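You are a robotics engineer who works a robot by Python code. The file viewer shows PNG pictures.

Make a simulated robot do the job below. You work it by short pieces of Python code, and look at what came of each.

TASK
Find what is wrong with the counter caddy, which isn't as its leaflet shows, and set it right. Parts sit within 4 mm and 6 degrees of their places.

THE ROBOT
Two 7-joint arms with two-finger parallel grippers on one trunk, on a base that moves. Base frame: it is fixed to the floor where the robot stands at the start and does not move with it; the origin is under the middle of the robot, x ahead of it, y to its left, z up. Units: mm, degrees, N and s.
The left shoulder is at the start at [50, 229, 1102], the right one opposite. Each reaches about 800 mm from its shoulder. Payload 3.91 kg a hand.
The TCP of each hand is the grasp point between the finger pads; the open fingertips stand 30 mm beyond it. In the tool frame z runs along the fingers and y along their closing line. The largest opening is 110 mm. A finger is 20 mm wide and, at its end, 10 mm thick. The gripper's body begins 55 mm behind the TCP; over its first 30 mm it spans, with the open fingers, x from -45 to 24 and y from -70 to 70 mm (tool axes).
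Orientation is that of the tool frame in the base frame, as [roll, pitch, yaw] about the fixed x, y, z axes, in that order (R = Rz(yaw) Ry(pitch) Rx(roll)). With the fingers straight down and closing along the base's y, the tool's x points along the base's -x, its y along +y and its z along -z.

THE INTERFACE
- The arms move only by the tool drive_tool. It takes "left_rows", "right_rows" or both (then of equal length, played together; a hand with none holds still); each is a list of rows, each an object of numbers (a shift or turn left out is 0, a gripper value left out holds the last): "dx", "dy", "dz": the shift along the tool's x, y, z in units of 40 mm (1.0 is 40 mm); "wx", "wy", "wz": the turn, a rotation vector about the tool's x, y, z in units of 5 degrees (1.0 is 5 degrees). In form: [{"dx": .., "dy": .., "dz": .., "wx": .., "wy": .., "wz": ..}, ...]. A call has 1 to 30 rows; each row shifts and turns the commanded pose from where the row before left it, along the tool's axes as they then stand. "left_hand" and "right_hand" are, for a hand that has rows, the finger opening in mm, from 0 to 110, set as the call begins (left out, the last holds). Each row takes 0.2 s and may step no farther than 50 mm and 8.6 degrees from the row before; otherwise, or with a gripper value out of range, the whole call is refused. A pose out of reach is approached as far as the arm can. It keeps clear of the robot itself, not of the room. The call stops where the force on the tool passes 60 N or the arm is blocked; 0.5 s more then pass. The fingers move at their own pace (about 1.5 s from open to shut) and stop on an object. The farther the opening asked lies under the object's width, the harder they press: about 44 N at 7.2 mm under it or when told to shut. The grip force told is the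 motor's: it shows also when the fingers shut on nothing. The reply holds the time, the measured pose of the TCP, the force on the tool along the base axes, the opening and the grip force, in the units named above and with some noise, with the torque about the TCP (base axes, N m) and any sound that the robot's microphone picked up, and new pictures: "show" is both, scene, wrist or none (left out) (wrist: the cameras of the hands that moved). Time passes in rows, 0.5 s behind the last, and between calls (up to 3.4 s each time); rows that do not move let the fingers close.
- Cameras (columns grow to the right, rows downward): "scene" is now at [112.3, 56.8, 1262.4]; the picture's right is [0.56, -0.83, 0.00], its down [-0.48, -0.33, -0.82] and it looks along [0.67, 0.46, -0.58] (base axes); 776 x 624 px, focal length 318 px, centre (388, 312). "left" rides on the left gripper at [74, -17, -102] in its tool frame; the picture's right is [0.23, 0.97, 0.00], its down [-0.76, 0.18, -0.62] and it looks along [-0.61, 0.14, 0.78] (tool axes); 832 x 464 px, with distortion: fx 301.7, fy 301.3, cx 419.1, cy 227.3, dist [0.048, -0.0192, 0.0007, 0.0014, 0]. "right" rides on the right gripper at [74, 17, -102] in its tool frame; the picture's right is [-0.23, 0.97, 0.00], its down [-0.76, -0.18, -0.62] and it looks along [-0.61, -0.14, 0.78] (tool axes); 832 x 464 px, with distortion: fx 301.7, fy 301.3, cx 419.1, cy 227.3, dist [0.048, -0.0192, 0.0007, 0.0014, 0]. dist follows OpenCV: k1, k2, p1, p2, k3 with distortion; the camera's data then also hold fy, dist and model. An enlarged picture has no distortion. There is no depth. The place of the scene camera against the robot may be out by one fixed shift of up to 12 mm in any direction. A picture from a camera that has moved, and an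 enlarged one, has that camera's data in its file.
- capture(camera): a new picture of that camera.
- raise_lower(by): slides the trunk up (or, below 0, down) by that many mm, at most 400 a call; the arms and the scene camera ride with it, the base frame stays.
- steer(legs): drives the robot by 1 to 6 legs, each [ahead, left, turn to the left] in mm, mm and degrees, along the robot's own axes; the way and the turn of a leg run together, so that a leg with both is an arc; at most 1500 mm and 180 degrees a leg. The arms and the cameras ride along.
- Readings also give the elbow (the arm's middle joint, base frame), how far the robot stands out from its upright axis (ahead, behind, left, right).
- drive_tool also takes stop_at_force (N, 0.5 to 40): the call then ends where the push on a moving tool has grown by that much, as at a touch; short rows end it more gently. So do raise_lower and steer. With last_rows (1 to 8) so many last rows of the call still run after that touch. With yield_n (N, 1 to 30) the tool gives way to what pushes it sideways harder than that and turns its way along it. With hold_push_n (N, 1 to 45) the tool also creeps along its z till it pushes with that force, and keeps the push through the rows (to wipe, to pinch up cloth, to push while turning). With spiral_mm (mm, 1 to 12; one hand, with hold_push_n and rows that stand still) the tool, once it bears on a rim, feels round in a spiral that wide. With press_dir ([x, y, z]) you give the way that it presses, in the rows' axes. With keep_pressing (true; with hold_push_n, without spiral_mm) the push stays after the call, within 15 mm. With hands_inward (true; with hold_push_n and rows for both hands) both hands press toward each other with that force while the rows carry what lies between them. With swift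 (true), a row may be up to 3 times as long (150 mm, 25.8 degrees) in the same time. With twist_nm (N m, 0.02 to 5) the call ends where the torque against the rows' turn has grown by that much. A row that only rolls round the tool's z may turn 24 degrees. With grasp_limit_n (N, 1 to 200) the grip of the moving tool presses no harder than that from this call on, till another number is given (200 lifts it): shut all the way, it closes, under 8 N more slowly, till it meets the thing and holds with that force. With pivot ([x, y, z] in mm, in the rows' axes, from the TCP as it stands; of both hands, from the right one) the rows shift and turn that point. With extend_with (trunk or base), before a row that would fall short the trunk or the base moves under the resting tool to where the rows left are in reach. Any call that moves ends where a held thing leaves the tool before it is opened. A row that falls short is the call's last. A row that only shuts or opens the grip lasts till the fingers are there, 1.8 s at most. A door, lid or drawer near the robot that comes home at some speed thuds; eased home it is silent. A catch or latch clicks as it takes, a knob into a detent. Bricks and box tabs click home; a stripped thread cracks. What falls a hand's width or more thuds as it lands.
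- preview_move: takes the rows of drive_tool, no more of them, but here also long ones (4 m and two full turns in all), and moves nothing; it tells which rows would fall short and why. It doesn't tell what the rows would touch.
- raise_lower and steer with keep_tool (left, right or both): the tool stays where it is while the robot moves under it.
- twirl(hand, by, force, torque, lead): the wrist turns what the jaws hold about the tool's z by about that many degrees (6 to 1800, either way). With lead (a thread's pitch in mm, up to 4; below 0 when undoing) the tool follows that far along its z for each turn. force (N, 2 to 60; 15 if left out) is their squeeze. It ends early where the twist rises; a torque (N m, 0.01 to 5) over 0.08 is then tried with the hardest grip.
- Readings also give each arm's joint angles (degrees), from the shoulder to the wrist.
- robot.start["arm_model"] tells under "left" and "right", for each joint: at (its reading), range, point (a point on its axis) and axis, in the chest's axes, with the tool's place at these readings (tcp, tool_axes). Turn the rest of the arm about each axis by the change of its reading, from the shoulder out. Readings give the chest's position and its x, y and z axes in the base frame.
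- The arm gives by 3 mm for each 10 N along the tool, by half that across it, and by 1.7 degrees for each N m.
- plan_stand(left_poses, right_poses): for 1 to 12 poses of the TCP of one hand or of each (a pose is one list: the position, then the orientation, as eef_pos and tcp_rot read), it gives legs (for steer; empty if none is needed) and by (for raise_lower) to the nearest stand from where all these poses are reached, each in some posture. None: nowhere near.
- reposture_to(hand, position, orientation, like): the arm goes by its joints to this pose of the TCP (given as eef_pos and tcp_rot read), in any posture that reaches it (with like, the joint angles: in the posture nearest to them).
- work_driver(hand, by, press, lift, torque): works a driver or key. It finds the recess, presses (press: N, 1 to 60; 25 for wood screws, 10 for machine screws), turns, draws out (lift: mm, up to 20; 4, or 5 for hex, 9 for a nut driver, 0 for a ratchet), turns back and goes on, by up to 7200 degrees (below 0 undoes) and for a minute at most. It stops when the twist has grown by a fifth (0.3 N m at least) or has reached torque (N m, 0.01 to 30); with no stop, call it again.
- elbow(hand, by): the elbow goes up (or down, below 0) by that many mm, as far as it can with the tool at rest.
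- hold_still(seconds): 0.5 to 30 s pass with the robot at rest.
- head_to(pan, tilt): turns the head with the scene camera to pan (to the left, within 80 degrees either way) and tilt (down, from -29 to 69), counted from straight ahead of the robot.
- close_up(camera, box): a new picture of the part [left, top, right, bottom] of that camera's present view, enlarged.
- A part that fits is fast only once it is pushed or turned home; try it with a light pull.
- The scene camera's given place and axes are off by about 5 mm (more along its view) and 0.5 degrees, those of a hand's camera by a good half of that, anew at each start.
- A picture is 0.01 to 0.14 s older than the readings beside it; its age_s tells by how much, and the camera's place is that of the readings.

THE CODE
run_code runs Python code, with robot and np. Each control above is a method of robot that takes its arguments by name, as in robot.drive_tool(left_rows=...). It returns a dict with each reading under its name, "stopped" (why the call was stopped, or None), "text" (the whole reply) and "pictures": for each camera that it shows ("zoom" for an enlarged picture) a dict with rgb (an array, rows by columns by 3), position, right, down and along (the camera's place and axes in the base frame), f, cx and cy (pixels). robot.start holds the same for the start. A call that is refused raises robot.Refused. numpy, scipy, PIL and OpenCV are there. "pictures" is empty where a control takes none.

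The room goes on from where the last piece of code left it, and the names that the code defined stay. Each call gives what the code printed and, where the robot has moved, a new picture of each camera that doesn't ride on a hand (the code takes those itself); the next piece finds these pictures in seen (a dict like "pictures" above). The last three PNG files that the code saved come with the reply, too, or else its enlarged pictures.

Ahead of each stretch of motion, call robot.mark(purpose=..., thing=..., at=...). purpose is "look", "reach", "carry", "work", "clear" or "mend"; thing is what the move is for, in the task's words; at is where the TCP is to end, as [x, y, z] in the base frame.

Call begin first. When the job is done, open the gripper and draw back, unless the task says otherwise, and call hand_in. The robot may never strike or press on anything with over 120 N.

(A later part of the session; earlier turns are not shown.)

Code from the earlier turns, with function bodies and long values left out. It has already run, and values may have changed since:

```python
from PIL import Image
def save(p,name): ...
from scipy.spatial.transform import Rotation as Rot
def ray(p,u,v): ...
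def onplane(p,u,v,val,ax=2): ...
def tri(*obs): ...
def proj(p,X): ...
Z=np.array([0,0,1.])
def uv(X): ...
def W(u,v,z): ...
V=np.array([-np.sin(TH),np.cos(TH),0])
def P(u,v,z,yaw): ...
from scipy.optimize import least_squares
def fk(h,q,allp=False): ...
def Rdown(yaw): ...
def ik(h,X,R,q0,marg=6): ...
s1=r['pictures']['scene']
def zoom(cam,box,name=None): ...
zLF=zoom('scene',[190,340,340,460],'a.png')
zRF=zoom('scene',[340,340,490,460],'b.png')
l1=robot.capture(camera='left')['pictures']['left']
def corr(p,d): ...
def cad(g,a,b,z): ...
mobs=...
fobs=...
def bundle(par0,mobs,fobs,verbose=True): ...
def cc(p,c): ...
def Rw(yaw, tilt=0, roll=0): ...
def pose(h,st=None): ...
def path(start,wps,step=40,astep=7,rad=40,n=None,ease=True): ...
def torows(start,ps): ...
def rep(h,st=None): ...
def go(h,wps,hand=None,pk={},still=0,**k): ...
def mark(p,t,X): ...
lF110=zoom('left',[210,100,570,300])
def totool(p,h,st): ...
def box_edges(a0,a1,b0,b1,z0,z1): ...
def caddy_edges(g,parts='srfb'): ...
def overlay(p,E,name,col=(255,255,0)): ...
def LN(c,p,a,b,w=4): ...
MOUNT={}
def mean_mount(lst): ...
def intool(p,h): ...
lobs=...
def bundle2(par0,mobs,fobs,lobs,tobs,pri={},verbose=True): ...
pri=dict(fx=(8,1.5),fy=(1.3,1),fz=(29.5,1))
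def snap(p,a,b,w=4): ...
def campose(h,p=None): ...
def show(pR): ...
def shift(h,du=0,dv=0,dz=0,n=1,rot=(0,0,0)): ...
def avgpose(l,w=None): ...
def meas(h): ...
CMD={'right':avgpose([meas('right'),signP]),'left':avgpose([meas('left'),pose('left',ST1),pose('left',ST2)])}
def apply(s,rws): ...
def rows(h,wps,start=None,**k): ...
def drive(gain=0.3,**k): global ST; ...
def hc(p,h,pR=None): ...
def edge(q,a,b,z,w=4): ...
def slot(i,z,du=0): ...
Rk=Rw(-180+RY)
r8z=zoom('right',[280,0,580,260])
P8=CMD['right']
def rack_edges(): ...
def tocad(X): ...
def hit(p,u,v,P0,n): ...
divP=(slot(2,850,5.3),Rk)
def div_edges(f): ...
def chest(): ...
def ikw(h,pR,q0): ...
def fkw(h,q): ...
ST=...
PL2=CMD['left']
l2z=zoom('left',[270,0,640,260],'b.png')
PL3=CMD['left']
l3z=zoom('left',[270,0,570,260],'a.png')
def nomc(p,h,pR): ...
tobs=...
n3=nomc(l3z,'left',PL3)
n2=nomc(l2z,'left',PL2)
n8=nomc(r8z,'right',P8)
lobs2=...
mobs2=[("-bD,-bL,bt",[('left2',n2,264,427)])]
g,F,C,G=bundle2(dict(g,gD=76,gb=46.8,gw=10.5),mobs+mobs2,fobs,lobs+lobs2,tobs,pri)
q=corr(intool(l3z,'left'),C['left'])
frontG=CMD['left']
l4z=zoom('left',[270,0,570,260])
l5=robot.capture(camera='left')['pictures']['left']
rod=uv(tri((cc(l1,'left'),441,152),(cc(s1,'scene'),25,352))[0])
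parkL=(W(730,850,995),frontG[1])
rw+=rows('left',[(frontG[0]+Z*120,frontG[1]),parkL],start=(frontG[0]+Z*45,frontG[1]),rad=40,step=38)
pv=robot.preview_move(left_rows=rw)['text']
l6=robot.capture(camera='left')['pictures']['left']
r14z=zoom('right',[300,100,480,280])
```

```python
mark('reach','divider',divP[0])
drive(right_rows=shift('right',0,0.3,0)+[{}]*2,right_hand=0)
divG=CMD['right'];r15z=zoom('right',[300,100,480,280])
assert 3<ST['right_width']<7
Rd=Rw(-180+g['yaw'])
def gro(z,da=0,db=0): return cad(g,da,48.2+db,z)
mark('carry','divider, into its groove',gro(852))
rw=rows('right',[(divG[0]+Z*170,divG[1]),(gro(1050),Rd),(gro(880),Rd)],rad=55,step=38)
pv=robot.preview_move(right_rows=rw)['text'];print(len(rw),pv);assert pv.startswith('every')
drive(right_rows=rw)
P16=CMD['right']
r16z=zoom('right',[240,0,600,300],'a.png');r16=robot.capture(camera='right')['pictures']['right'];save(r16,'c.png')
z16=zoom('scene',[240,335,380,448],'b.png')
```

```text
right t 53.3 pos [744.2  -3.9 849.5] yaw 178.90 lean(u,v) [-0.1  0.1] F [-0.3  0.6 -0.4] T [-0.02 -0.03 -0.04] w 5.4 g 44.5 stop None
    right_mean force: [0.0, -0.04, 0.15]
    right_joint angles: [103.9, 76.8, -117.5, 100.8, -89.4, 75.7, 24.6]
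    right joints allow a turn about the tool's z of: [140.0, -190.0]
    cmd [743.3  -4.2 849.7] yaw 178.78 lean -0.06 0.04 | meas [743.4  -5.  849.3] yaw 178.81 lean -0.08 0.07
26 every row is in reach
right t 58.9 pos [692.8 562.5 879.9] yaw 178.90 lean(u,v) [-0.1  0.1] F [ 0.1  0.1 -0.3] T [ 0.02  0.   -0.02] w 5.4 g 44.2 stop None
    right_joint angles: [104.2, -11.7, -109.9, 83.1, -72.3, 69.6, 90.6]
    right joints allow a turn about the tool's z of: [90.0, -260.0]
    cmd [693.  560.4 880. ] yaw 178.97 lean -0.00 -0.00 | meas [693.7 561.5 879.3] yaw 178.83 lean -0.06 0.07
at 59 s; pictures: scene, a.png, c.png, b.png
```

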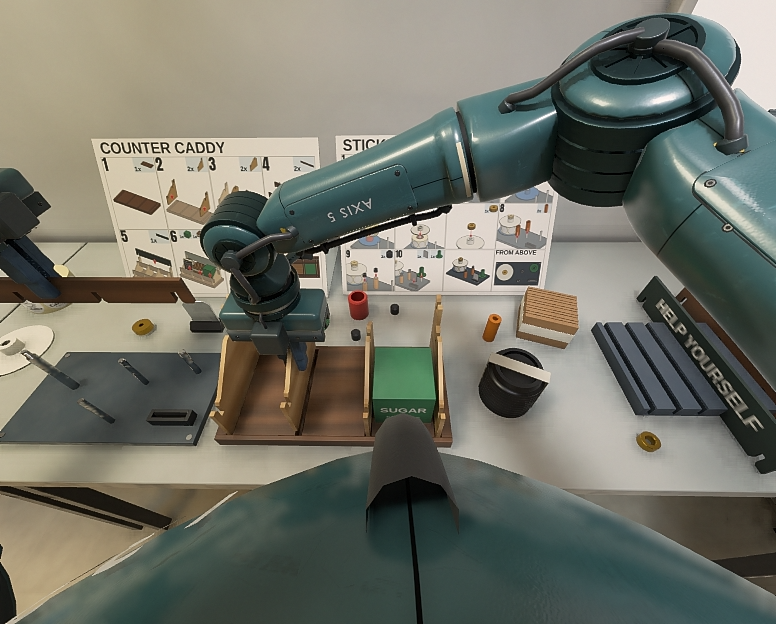

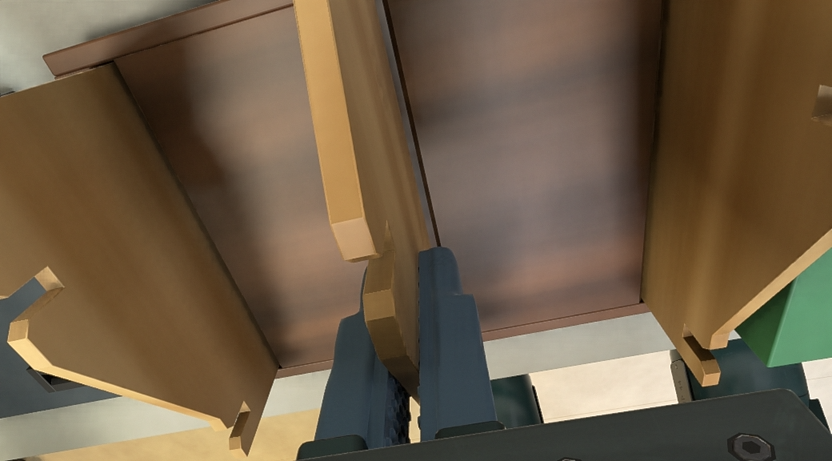

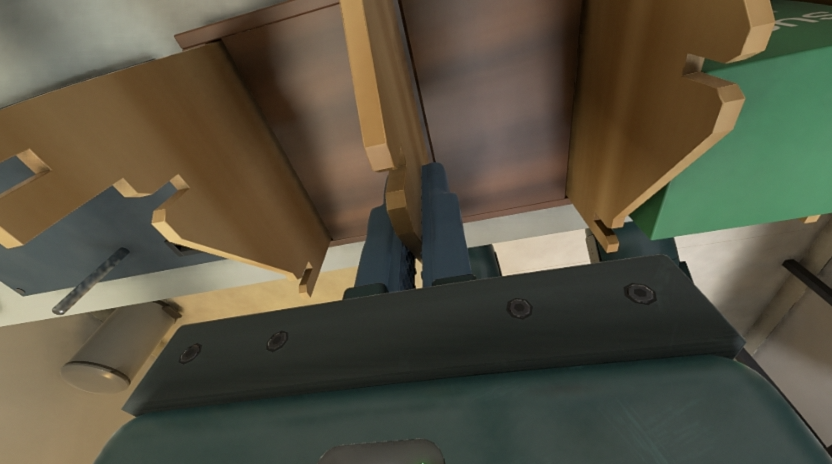

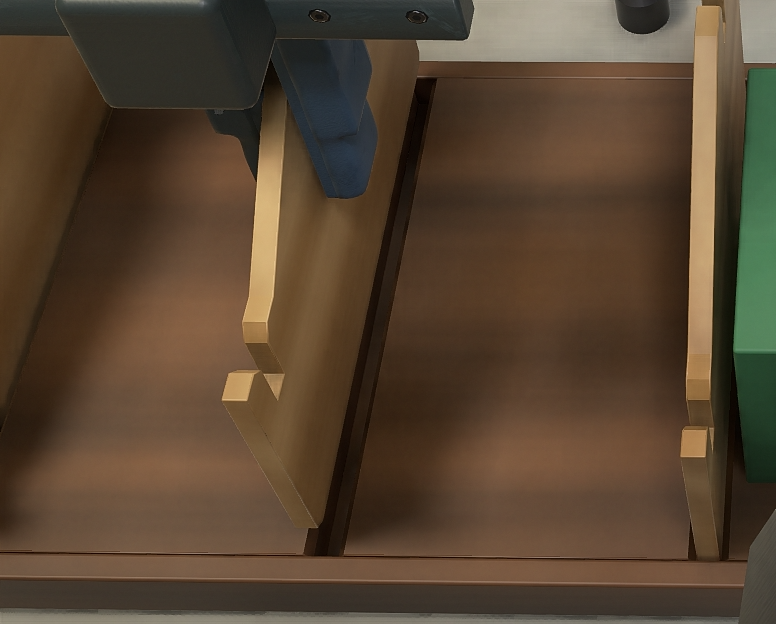

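```python
def fitpose(h,P0,lines,pts=[],sig=(1,1,1,.15,.15,.15)):
    def mk(x): return P0[0]+W(*x[:3]),Rot.from_rotvec(np.radians(W(*x[3:]))).as_matrix()@P0[1]
    def f(x):
        res=[]
        for e,ob in lines:
            a,d=eval(e,{},g);A=cad(g,*a);D=cad(g,*(np.array(a)+d))-A
            for c,p,u,v in ob:
                o,r=ray(hc(p,h,mk(x)),u,v);n=np.cross(A-o,D);res.append(r@n/np.linalg.norm(n)*p['f'])
        for e,p,u,v in pts: res.extend(proj(hc(p,h,mk(x)),cad(g,*eval(e,{},g)))[0]-[u,v])
        return np.r_[res,x/np.array(sig)]
    s=least_squares(f,np.zeros(6),loss='soft_l1');print('dx',s.x.round(2).tolist(),'res',s.fun[:-6]);return mk(s.x)
ln=[("(gD,0,bt),(0,1,0)",LN('r',r16z,(120,59),(290,7))),("(bD,0,bt),(0,1,0)",LN('r',r16z,(48,53),(210,2))),("(-gD,0,bt),(0,1,0)",LN('r',r16z,(486,334),(638,303))),("(-bD,0,bt),(0,1,0)",LN('r',r16z,(487,342),(645,312))),("(0,gb-gw/2,bt),(1,0,0)",LN('r',r16z,(388,6),(440,240)))]
Pf=fitpose('right',P16,ln,[("bD,bL,bt",r16z,42,55)]);print(show(Pf),tocad(Pf[0]))
# held divider in the tool frame, from its top marks
q=corr(intool(r16z,'right'),C['right'])
for nm,px in dict(rp1=(364,217),rp2=(377,255),p2=(391,290),p3=(393,316)).items(): print(nm,onplane(q,*px,2.8,1),onplane(q,*px,-29.8))
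qs=cc(z16,'scene')
E=div_edges(lambda a,b,z:Pf[0]+Pf[1]@np.array([a,b,85.0-z]))+[(cad(g,a,b,c),cad(g,d,e,f)) for (a,b,c),(d,e,f) in box_edges(-g['gD'],g['gD'],g['gb']-5.2,g['gb']+5.2,g['bt'],g['bt']+.01)]
overlay(qs,E,'b.png')
overlay(hc(r16z,'right',Pf),E+div_edges(lambda a,b,z:cad(g,a,b-51,768+z))+div_edges(lambda a,b,z:cad(g,a,b+148,768+z)),'a.png')
z16f=zoom('scene',[272,400,322,440],'c.png')
```

```text
dx [0.76, 0.96, 0.77, 0.12, -0.12, 0.06] res [-0.7 -0.5  0.4  0.8 -1.  -0.2 -0.2  0.5 -0.9  0.  -1.1  0.9]
[694.  561.7 880.6] yaw 178.99 lean 0.10 0.14 [  0.9  49.5 880.6]
rp1 [ 45.8   2.8 -29.8] [ 45.8   2.8 -29.8]
rp2 [ 38.5   2.8 -28.9] [ 38.9   3.  -29.8]
p2 [ 29.6   2.8 -26.2] [ 31.8   3.5 -29.8]
p3 [ 27.3   2.8 -31.4] [ 26.3   2.5 -29.8]
at 59 s; pictures: b.png, a.png, c.png
```

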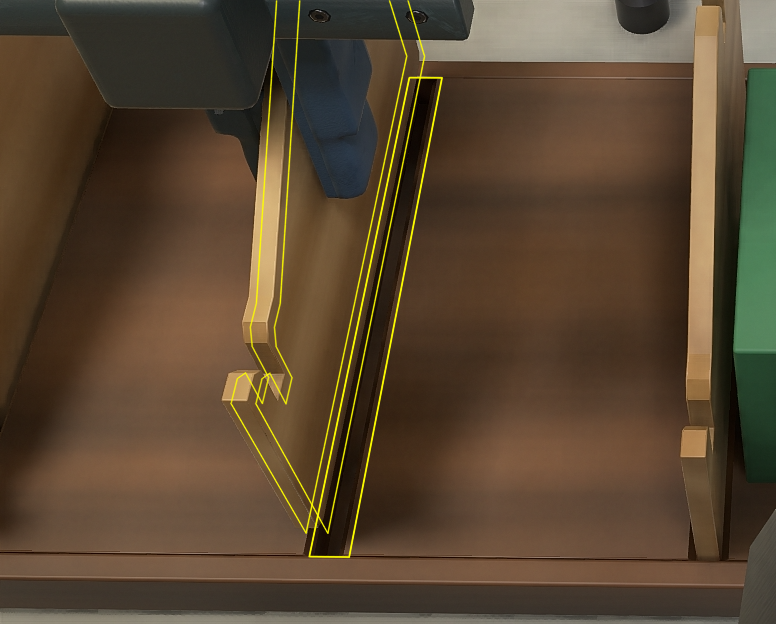

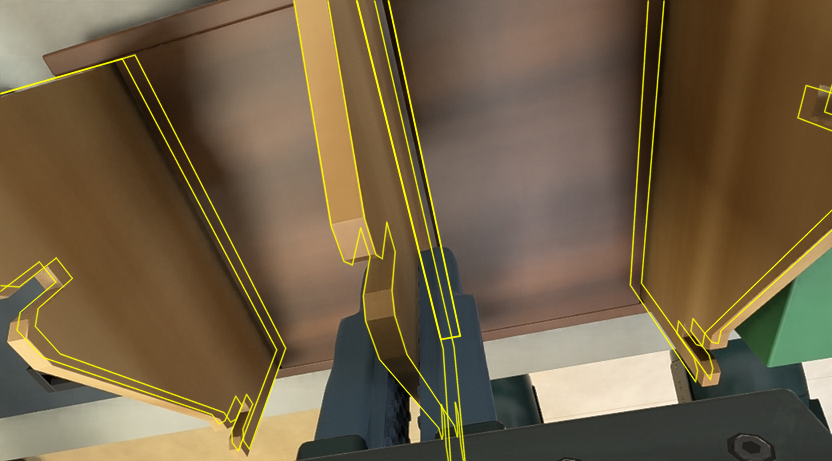

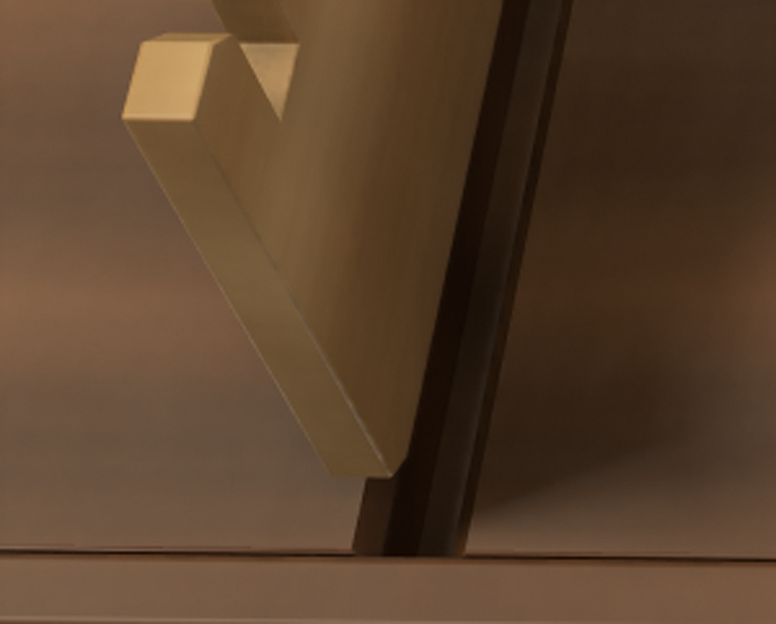

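```python
p0=CMD['right'][0]+W(-0.9,-1.3,0);R0=CMD['right'][1]
ps=[(np.r_[p0[:2],z],R0) for z in (876,872,869,865,860,855,852,850,848.5,847)]
drive(right_rows=torows(CMD['right'],ps),stop_at_force=4)
z17=zoom('scene',[190,250,470,460],'b.png');r17z=zoom('right',[240,0,600,300],'a.png');z17g=zoom('scene',[240,335,380,448],'c.png')
```

```text
right t 60.6 pos [692.2 561.7 865.9] yaw 178.90 lean(u,v) [-0.1  0.2] F [-0.4  0.1 -0.6] T [ 0.01  0.02 -0.03] w 5.4 g 43.4 stop stopped in row 6 (right hand): the force on the tool changed by as much as was asked; the commanded pose now lies on the row's line, as far along as the tool got
    right_joint angles: [102.9, -11.9, -111.2, 83.2, -73.4, 68.4, 91.0]
    right joints allow a turn about the tool's z of: [90.0, -260.0]
    stopped in row 6 (right hand): the force on the tool changed by as much as was asked; the commanded pose now lies on the row's line, as far along as the tool got
    cmd [692.3 559.5 847. ] yaw 178.92 lean -0.02 0.02 | meas [692.6 560.2 866.3] yaw 178.76 lean -0.10 0.15
at 61 s; pictures: scene, b.png, a.png, c.png
```

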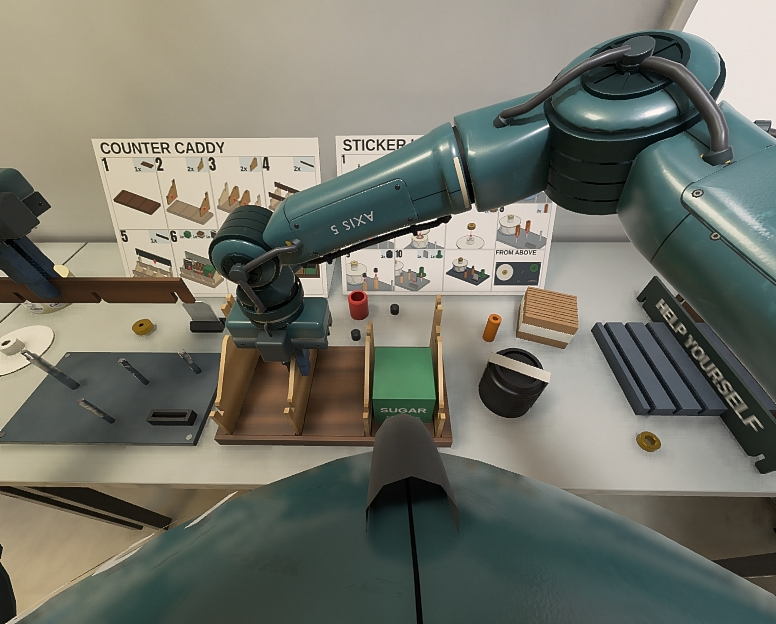

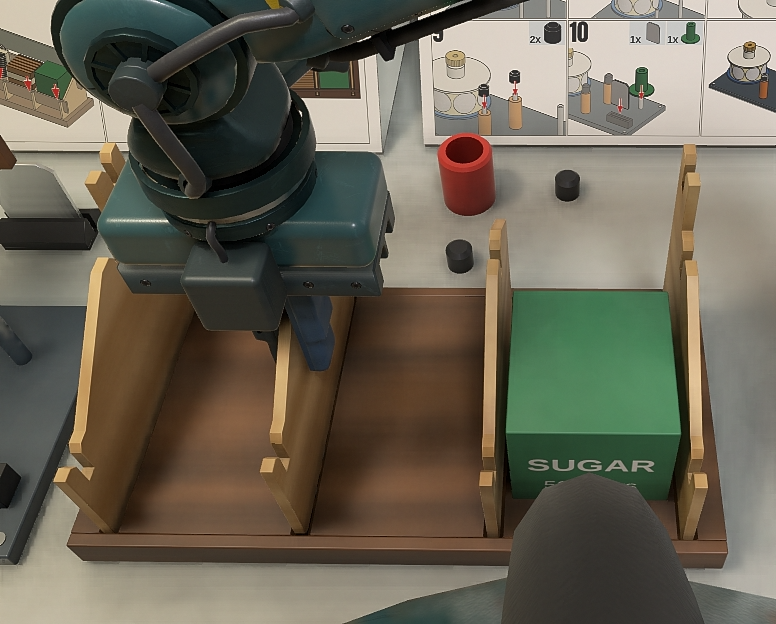

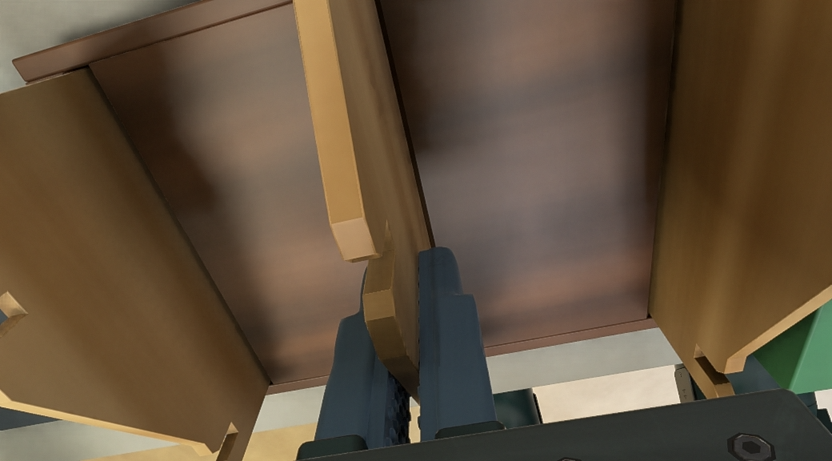

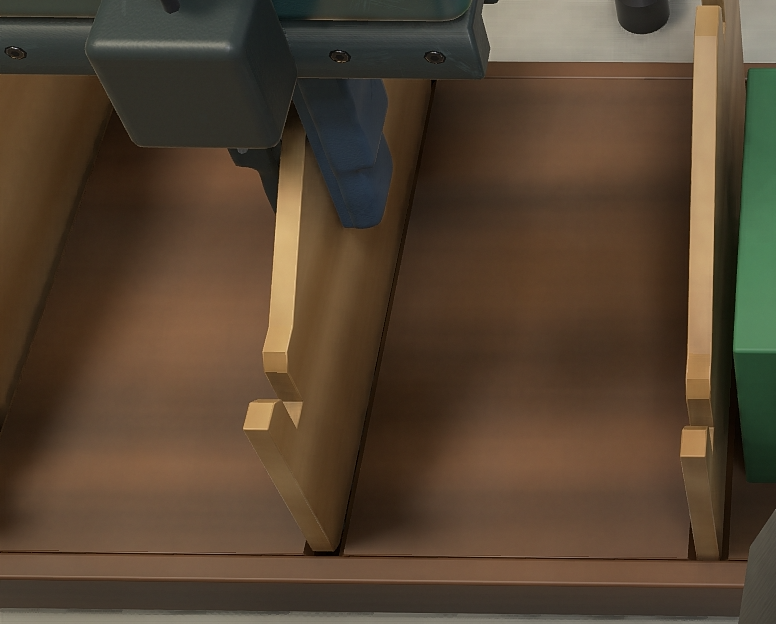

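```python
z17f=zoom('scene',[272,404,322,444],'a.png')
z17n=zoom('scene',[340,404,390,444],'b.png')
ln=[("(gD,0,bt),(0,1,0)",LN('r',r17z,(95,62),(288,4))),("(bD,0,bt),(0,1,0)",LN('r',r17z,(18,59),(205,2))),("(-gD,0,bt),(0,1,0)",LN('r',r17z,(488,348),(646,317))),("(-bD,0,bt),(0,1,0)",LN('r',r17z,(488,357),(654,326))),("(0,gb-gw/2,bt),(1,0,0)",LN('r',r17z,(381,6),(435,240)))]
Pf=fitpose('right',CMD['right'],ln,[("bD,bL,bt",r17z,11,61)]);print(show(Pf),tocad(Pf[0]))
r17e=zoom('right',[350,0,470,170],'c.png')
```

```text
dx [0.75, -0.01, 0.32, 0.08, -0.11, 0.08] res [-0.2 -0.6  0.8  1.  -0.9 -0.4 -0.2  0.5 -0.5 -0.4 -1.   0.2]
[693.3 560.2 866.7] yaw 178.84 lean 0.02 0.23 [  0.3  48.  866.7]
at 61 s; pictures: a.png, b.png, c.png
```

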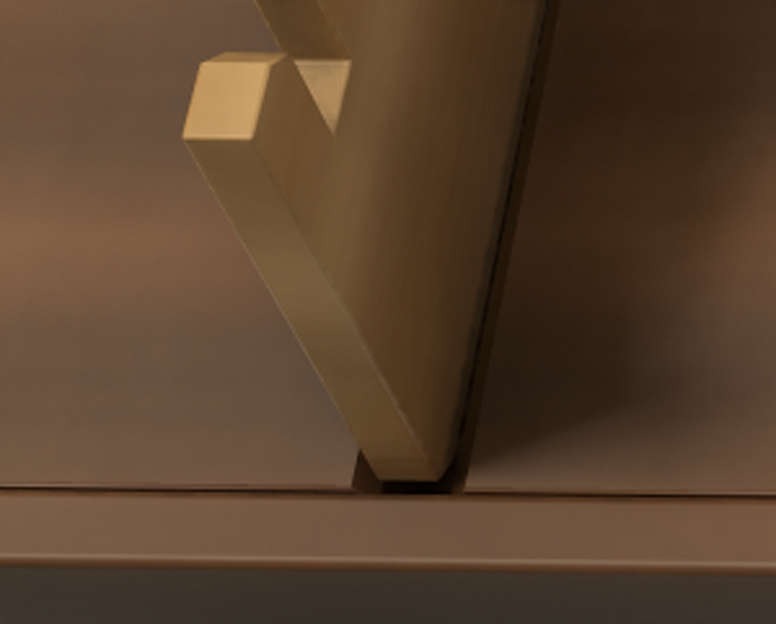

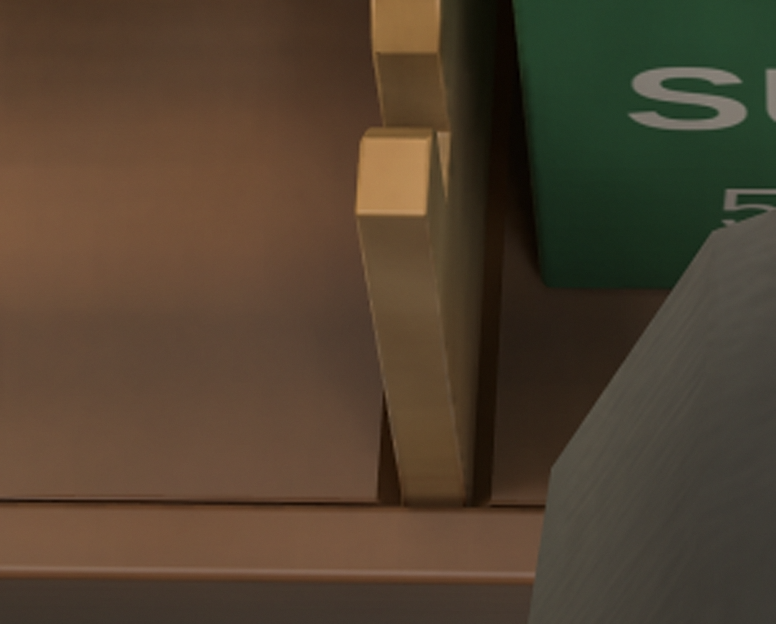

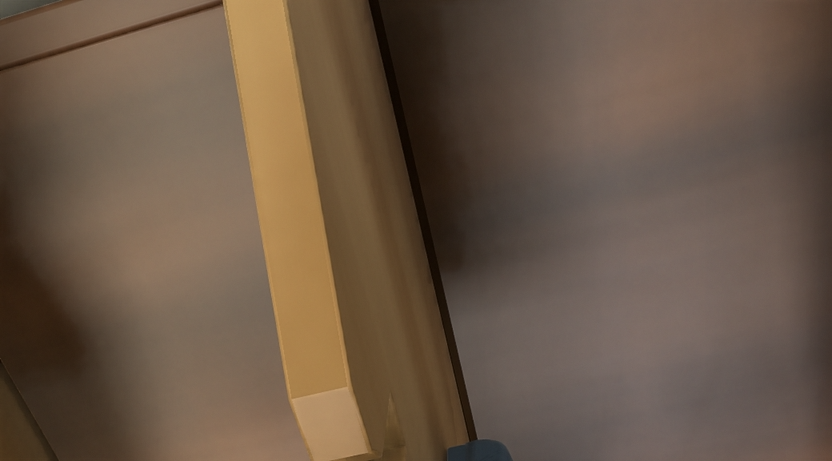

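```python
rw=shift('right',-0.5,0.25,0,rot=(0,0,0.2))+shift('right',0,0,-18,n=8)
drive(right_rows=rw,stop_at_force=10)
z18=zoom('scene',[190,250,470,460],'b.png');r18z=zoom('right',[240,0,600,300],'a.png');z18g=zoom('scene',[240,335,380,448],'c.png')
```

```text
right t 63.0 pos [693.6 561.9 855.7] yaw 178.90 lean(u,v) [-0.1  0.1] F [-0.5  0.   0.5] T [ 0.02 -0.03  0.  ] w 5.4 g 43.8 stop stopped in row 9 (right hand): the force on the tool changed by as much as was asked; the commanded pose now lies on the row's line, as far along as the tool got
    right_joint angles: [101.9, -12.2, -112.1, 83.0, -74.3, 67.4, 91.3]
    right joints allow a turn about the tool's z of: [90.0, -260.0]
    stopped in row 9 (right hand): the force on the tool changed by as much as was asked; the commanded pose now lies on the row's line, as far along as the tool got
    cmd [692.1 560.5 848.3] yaw 178.96 lean -0.10 0.15 | meas [692.8 561.  855.8] yaw 178.82 lean -0.14 0.10
at 63 s; pictures: scene, b.png, a.png, c.png
```

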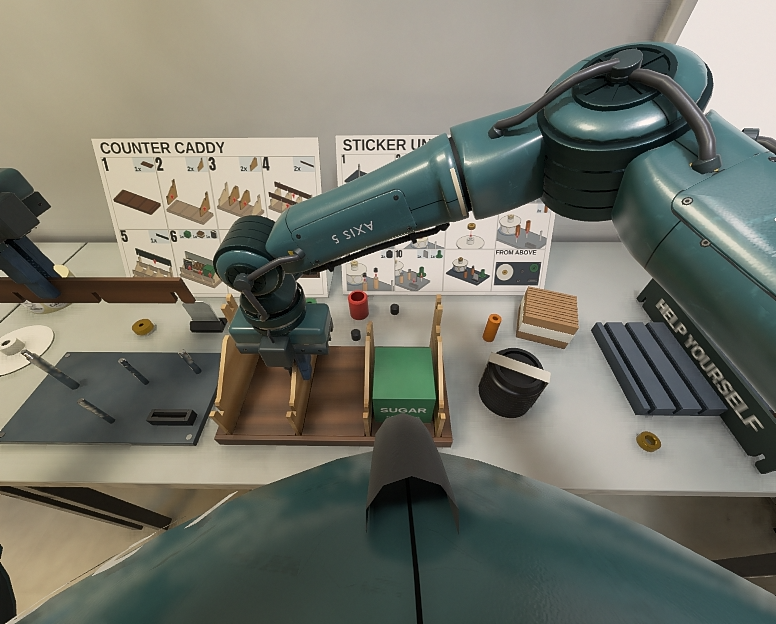

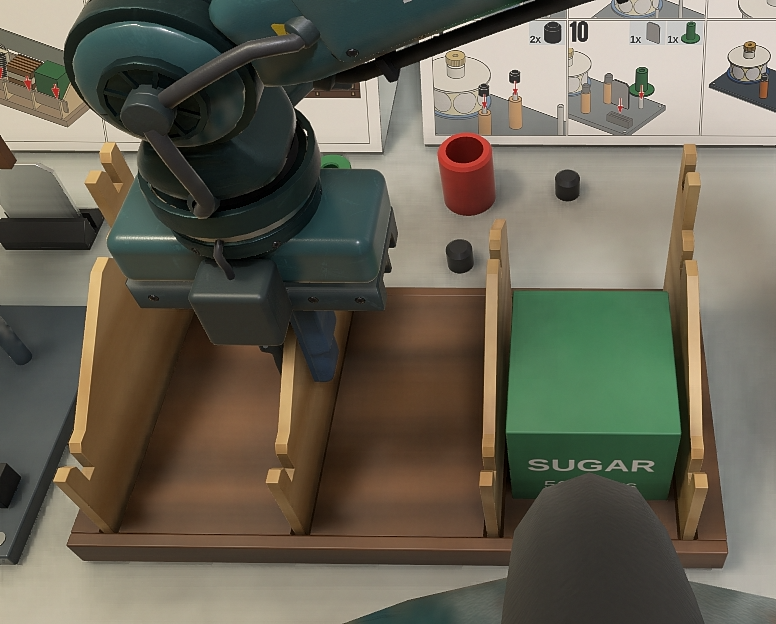

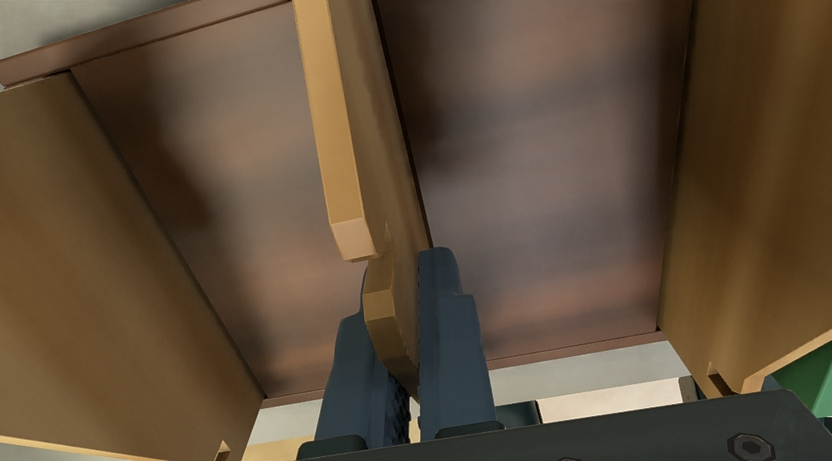

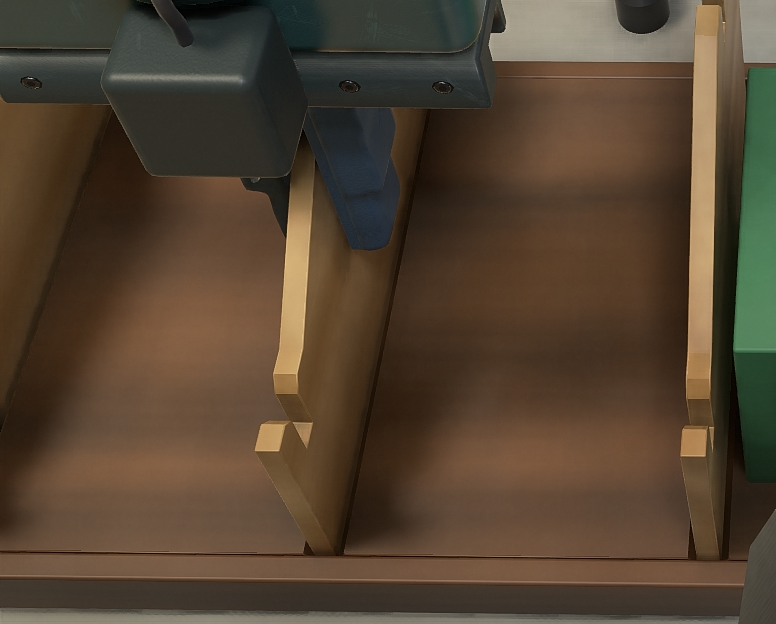

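```python
p0,R0=CMD['right']
mark('clear','divider',p0+Z*120)
drive(right_rows=[{}]*2,right_hand=26)
p0,R0=CMD['right']
rail2=(slot(6,817.5)-V*0.3,Rk)
mark('reach','rear rail',rail2[0])
rw=rows('right',[(p0+Z*135,R0),(slot(6,940),Rk),rail2],rad=45,step=40);print(len(rw))
drive(right_rows=rw)
z19=zoom('scene',[190,250,470,460],'b.png');r19z=zoom('right',[240,0,600,280]);P19=CMD['right']
overlay(hc(r19z,'right'),rack_edges(),'a.png')
z19LF=zoom('scene',[190,340,340,460]);z19RF=zoom('scene',[340,340,490,460])
Image.fromarray(np.hstack([z19LF['rgb'],z19RF['rgb']])).save('c.png')
```

```text
right t 64.0 pos [693.6 561.9 855.7] yaw 179.30 lean(u,v) [-0.2  0.1] F [ 0.2 -0.5  0.5] T [-0.05 -0.01  0.  ] w 26.5 g 0.0 stop None
    right_mean force: [-0.05, 0.01, 0.1]
    right_joint angles: [101.8, -12.2, -112.1, 83.0, -74.3, 67.5, 90.8]
    right joints allow a turn about the tool's z of: [90.0, -260.0]
    cmd [692.8 561.  855.8] yaw 178.82 lean -0.14 0.10 | meas [693.3 560.7 855.6] yaw 179.24 lean -0.11 0.13
27
right t 69.8 pos [ 739.9 -156.3  820.6] yaw 178.80 lean(u,v) [ 0.1 -0.1] F [-1.2  0.   0.8] T [ 0.02  0.   -0.02] w 26.5 g 0.1 stop None
    right_joint angles: [101.8, 78.5, -122.8, 73.7, -81.5, 70.3, -5.5]
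    right joints allow a turn about the tool's z of: [180.0, -160.0]
    cmd [ 738.  -156.3  817.5] yaw 178.75 lean -0.00 -0.00 | meas [ 739.4 -158.   819.8] yaw 178.79 lean 0.09 -0.14
at 70 s; pictures: scene, b.png, a.png, c.png
```

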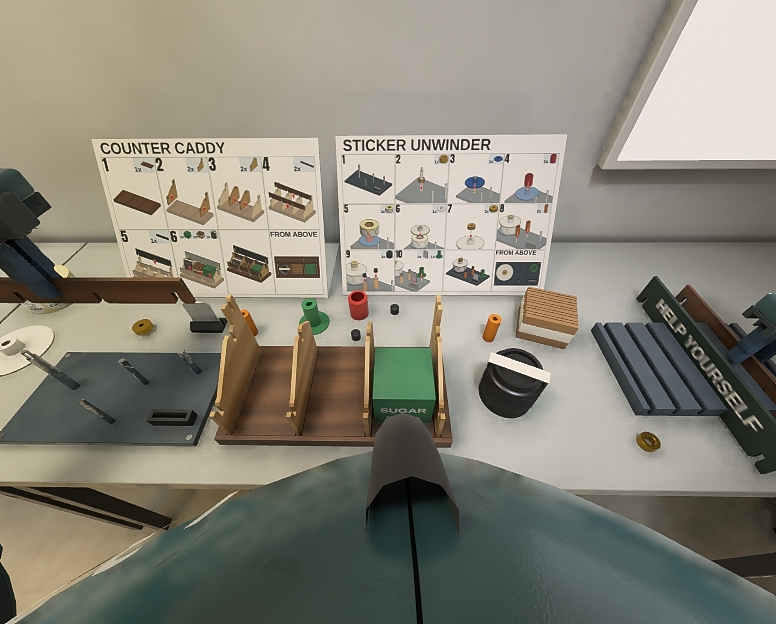

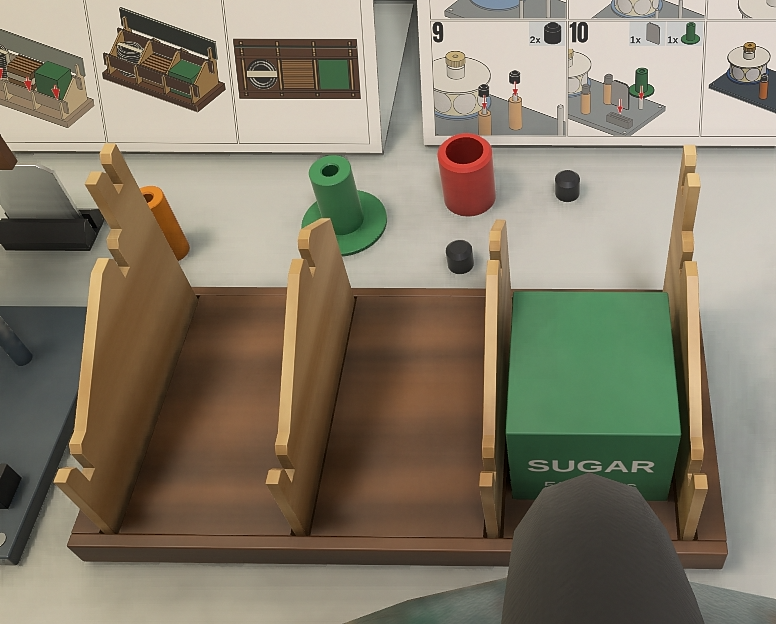

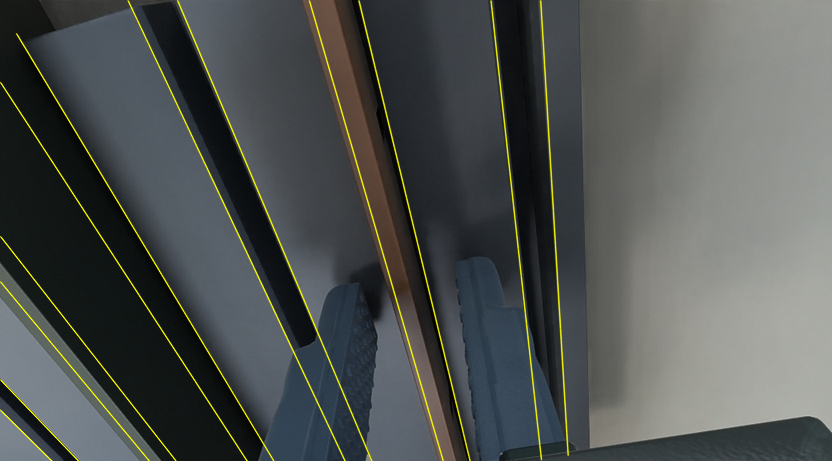

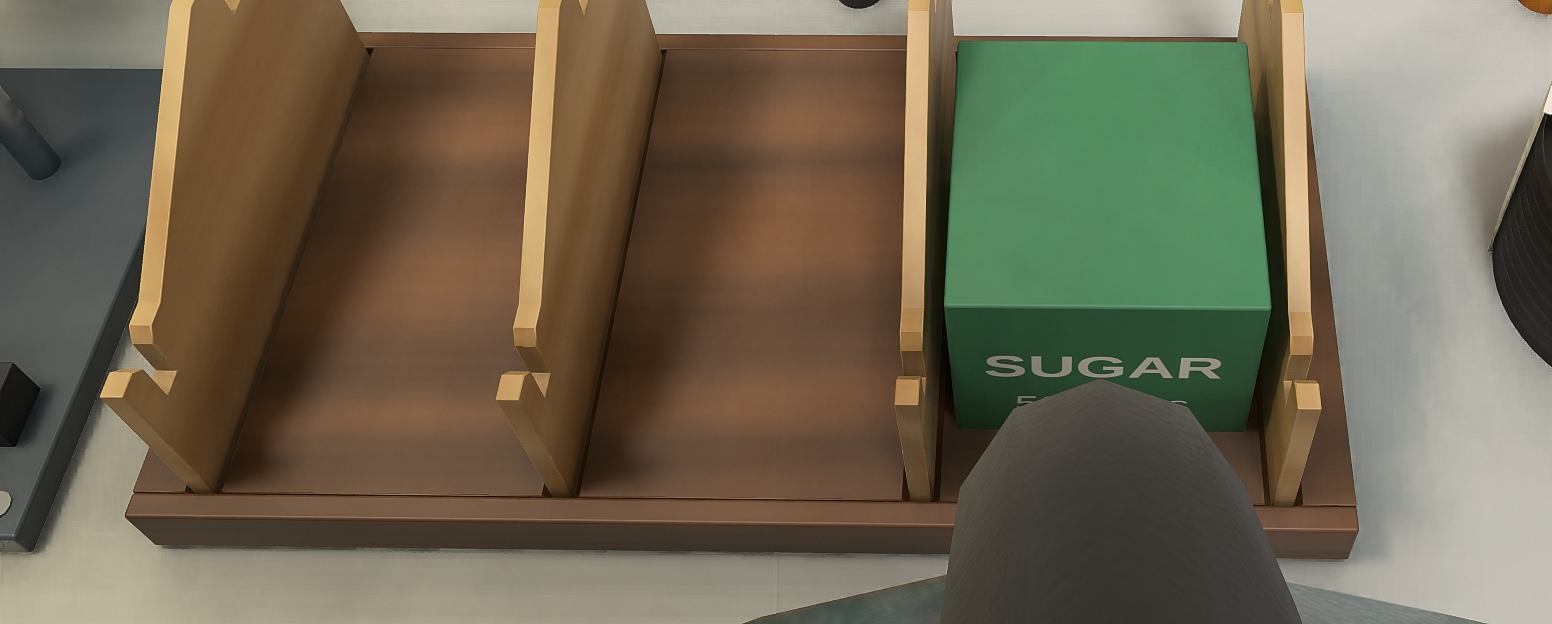

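```python
mark('carry','front rail, back into its slots',frontG[0])
rw=rows('left',[(frontG[0]+Z*125,frontG[1]),(frontG[0]+Z*48,frontG[1])],rad=40,step=36)
pv=robot.preview_move(left_rows=rw)['text'];print(len(rw),pv);assert pv.startswith('every')
drive(left_rows=rw)
l7z=zoom('left',[270,0,640,280],'a.png');PL7=CMD['left']
z20LF=zoom('scene',[180,340,330,460]);z20RF=zoom('scene',[330,340,480,460])
Image.fromarray(np.hstack([z20LF['rgb'],z20RF['rgb']])).save('c.png');save(l4z,'b.png')
```

```text
14 every row is in reach
left t 73.0 pos [630.3 514.7 897.5] yaw -90.90 lean(u,v) [0.  0.2] F [-0.2  0.7 -0.8] T [-0.04  0.    0.01] w 4.7 g 43.9 stop None
    left_joint angles: [94.3, 33.8, -97.0, 130.9, 89.7, -84.2, 5.8]
    left joints allow a turn about the tool's z of: [170.0, -160.0]
    cmd [630.2 513.9 900.5] yaw -90.96 lean 0.00 0.05 | meas [630.6 514.2 898.2] yaw -90.88 lean -0.07 0.11
at 73 s; pictures: scene, a.png, c.png, b.png
```

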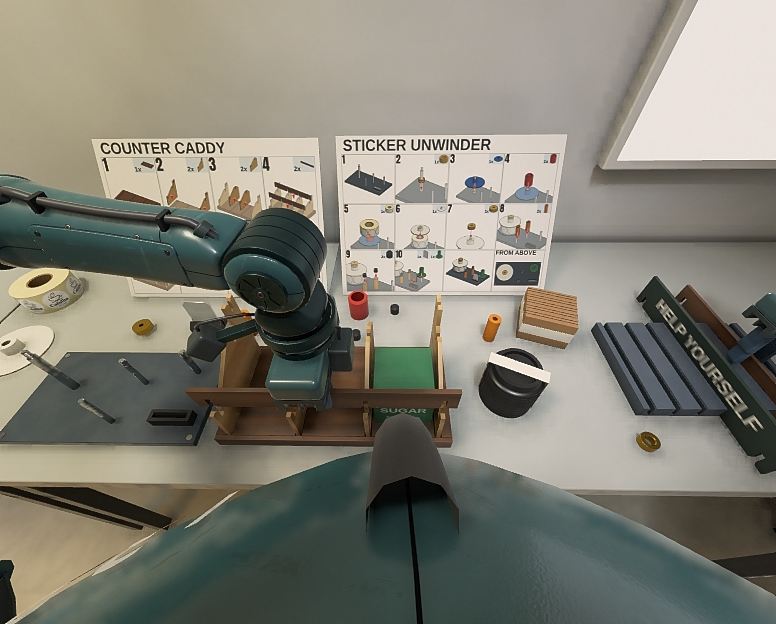

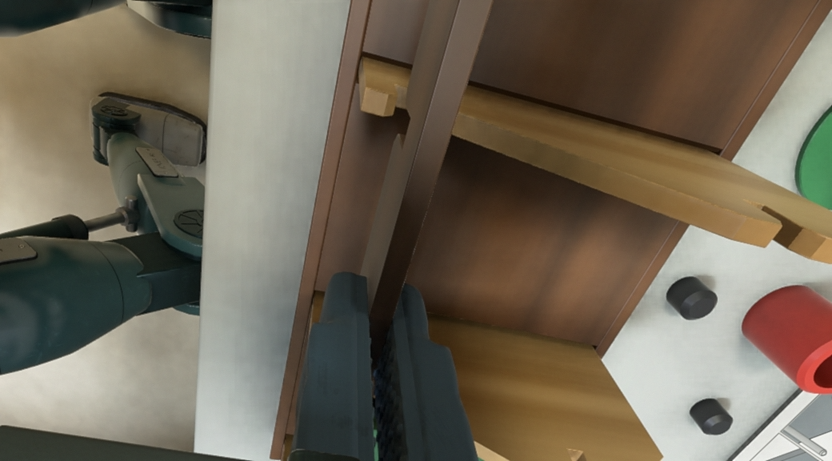

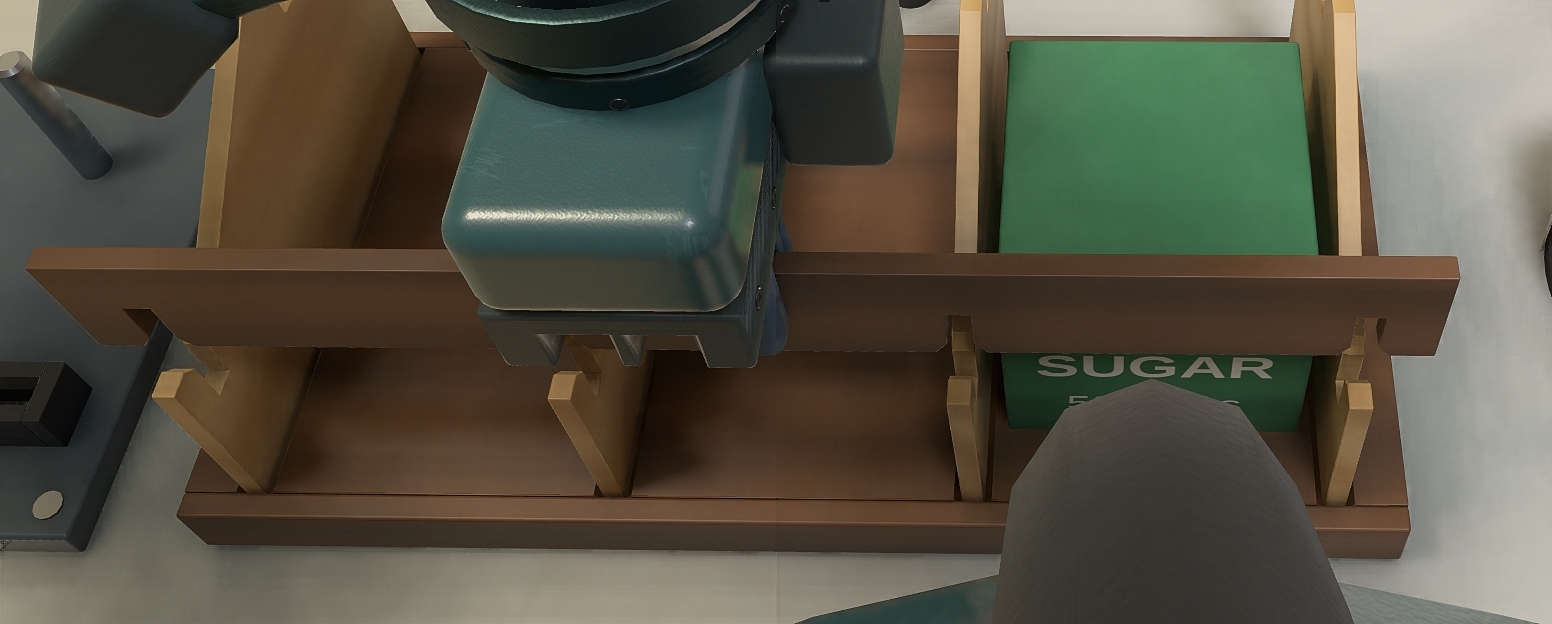

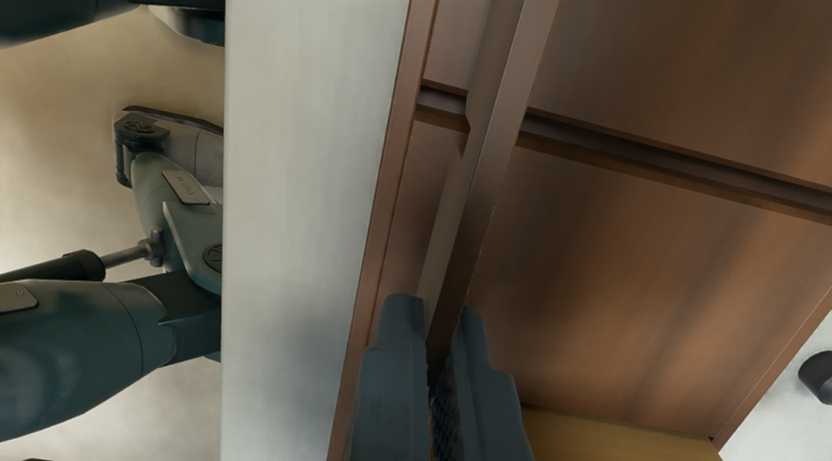

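```python
def sc(p):
    q=dict(p)
    for k in ('position','right','down','along'): q[k]=s1[k]
    return corr(q,C['scene']+G['scene'])
def ends(pl,a,pr,b,z):
    A,B=tocad(onplane(sc(pl),*a,z)),tocad(onplane(sc(pr),*b,z));print(z,A,B,'mid',(A+B)/2,'len %.1f yaw %.2f'%(A[1]-B[1],-np.degrees((A[0]-B[0])/(A[1]-B[1]))))
ends(zLF,(59,358),zRF,(600,372),845.6)
for z in (891,892,893): ends(z20LF,(26,268),z20RF,(684,278),z)
ends(zLF,(125,516),zRF,(582,529),784.6);ends(z20LF,(177,516),z20RF,(634,529),784.6)
```

```text
845.6 [-64.7 167.7 845.6] [ -65.1 -167.6  845.6] mid [-64.9   0.1 845.6] len 335.3 yaw -0.07
891 [-63.7 167.9 891. ] [ -63.1 -168.6  891. ] mid [-63.4  -0.4 891. ] len 336.5 yaw 0.09
892 [-64.2 167.2 892. ] [ -63.6 -168.4  892. ] mid [-63.9  -0.6 892. ] len 335.6 yaw 0.09
893 [-64.7 166.4 893. ] [ -64.2 -168.2  893. ] mid [-64.4  -0.9 893. ] len 334.6 yaw 0.09
784.6 [-82.2 169.6 784.6] [ -82.  -169.5  784.6] mid [-82.1   0.1 784.6] len 339.2 yaw 0.04
784.6 [-82.2 169.6 784.6] [ -82.  -169.6  784.6] mid [-82.1   0.  784.6] len 339.2 yaw 0.04
at 73 s; pictures: none, as the robot has not moved
```

```python
rw=shift('left',-0.6,0.4,-3,rot=(0,0,-0.05))+shift('left',0,0,-40,n=8)+shift('left',0,0,-6,n=3)
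drive(left_rows=rw,stop_at_force=10)
z21LF=zoom('scene',[190,340,340,460]);z21RF=zoom('scene',[340,340,490,460])
Image.fromarray(np.hstack([z21LF['rgb'],z21RF['rgb']])).save('c.png');l8z=zoom('left',[270,0,570,260],'a.png')
```

```text
left t 75.7 pos [630.1 513.6 851.9] yaw -90.90 lean(u,v) [0.1 0.2] F [-0.6  0.1  6.5] T [ 0.02  0.04 -0.04] w 4.7 g 44.0 stop None
    left_joint angles: [88.8, 33.4, -101.8, 129.8, 81.2, -81.2, 6.1]
    left joints allow a turn about the tool's z of: [180.0, -170.0]
    cmd [629.7 514.3 850.8] yaw -90.98 lean -0.02 0.06 | meas [630.6 513.7 852.4] yaw -90.91 lean 0.05 0.10
at 76 s; pictures: scene, c.png, a.png
```

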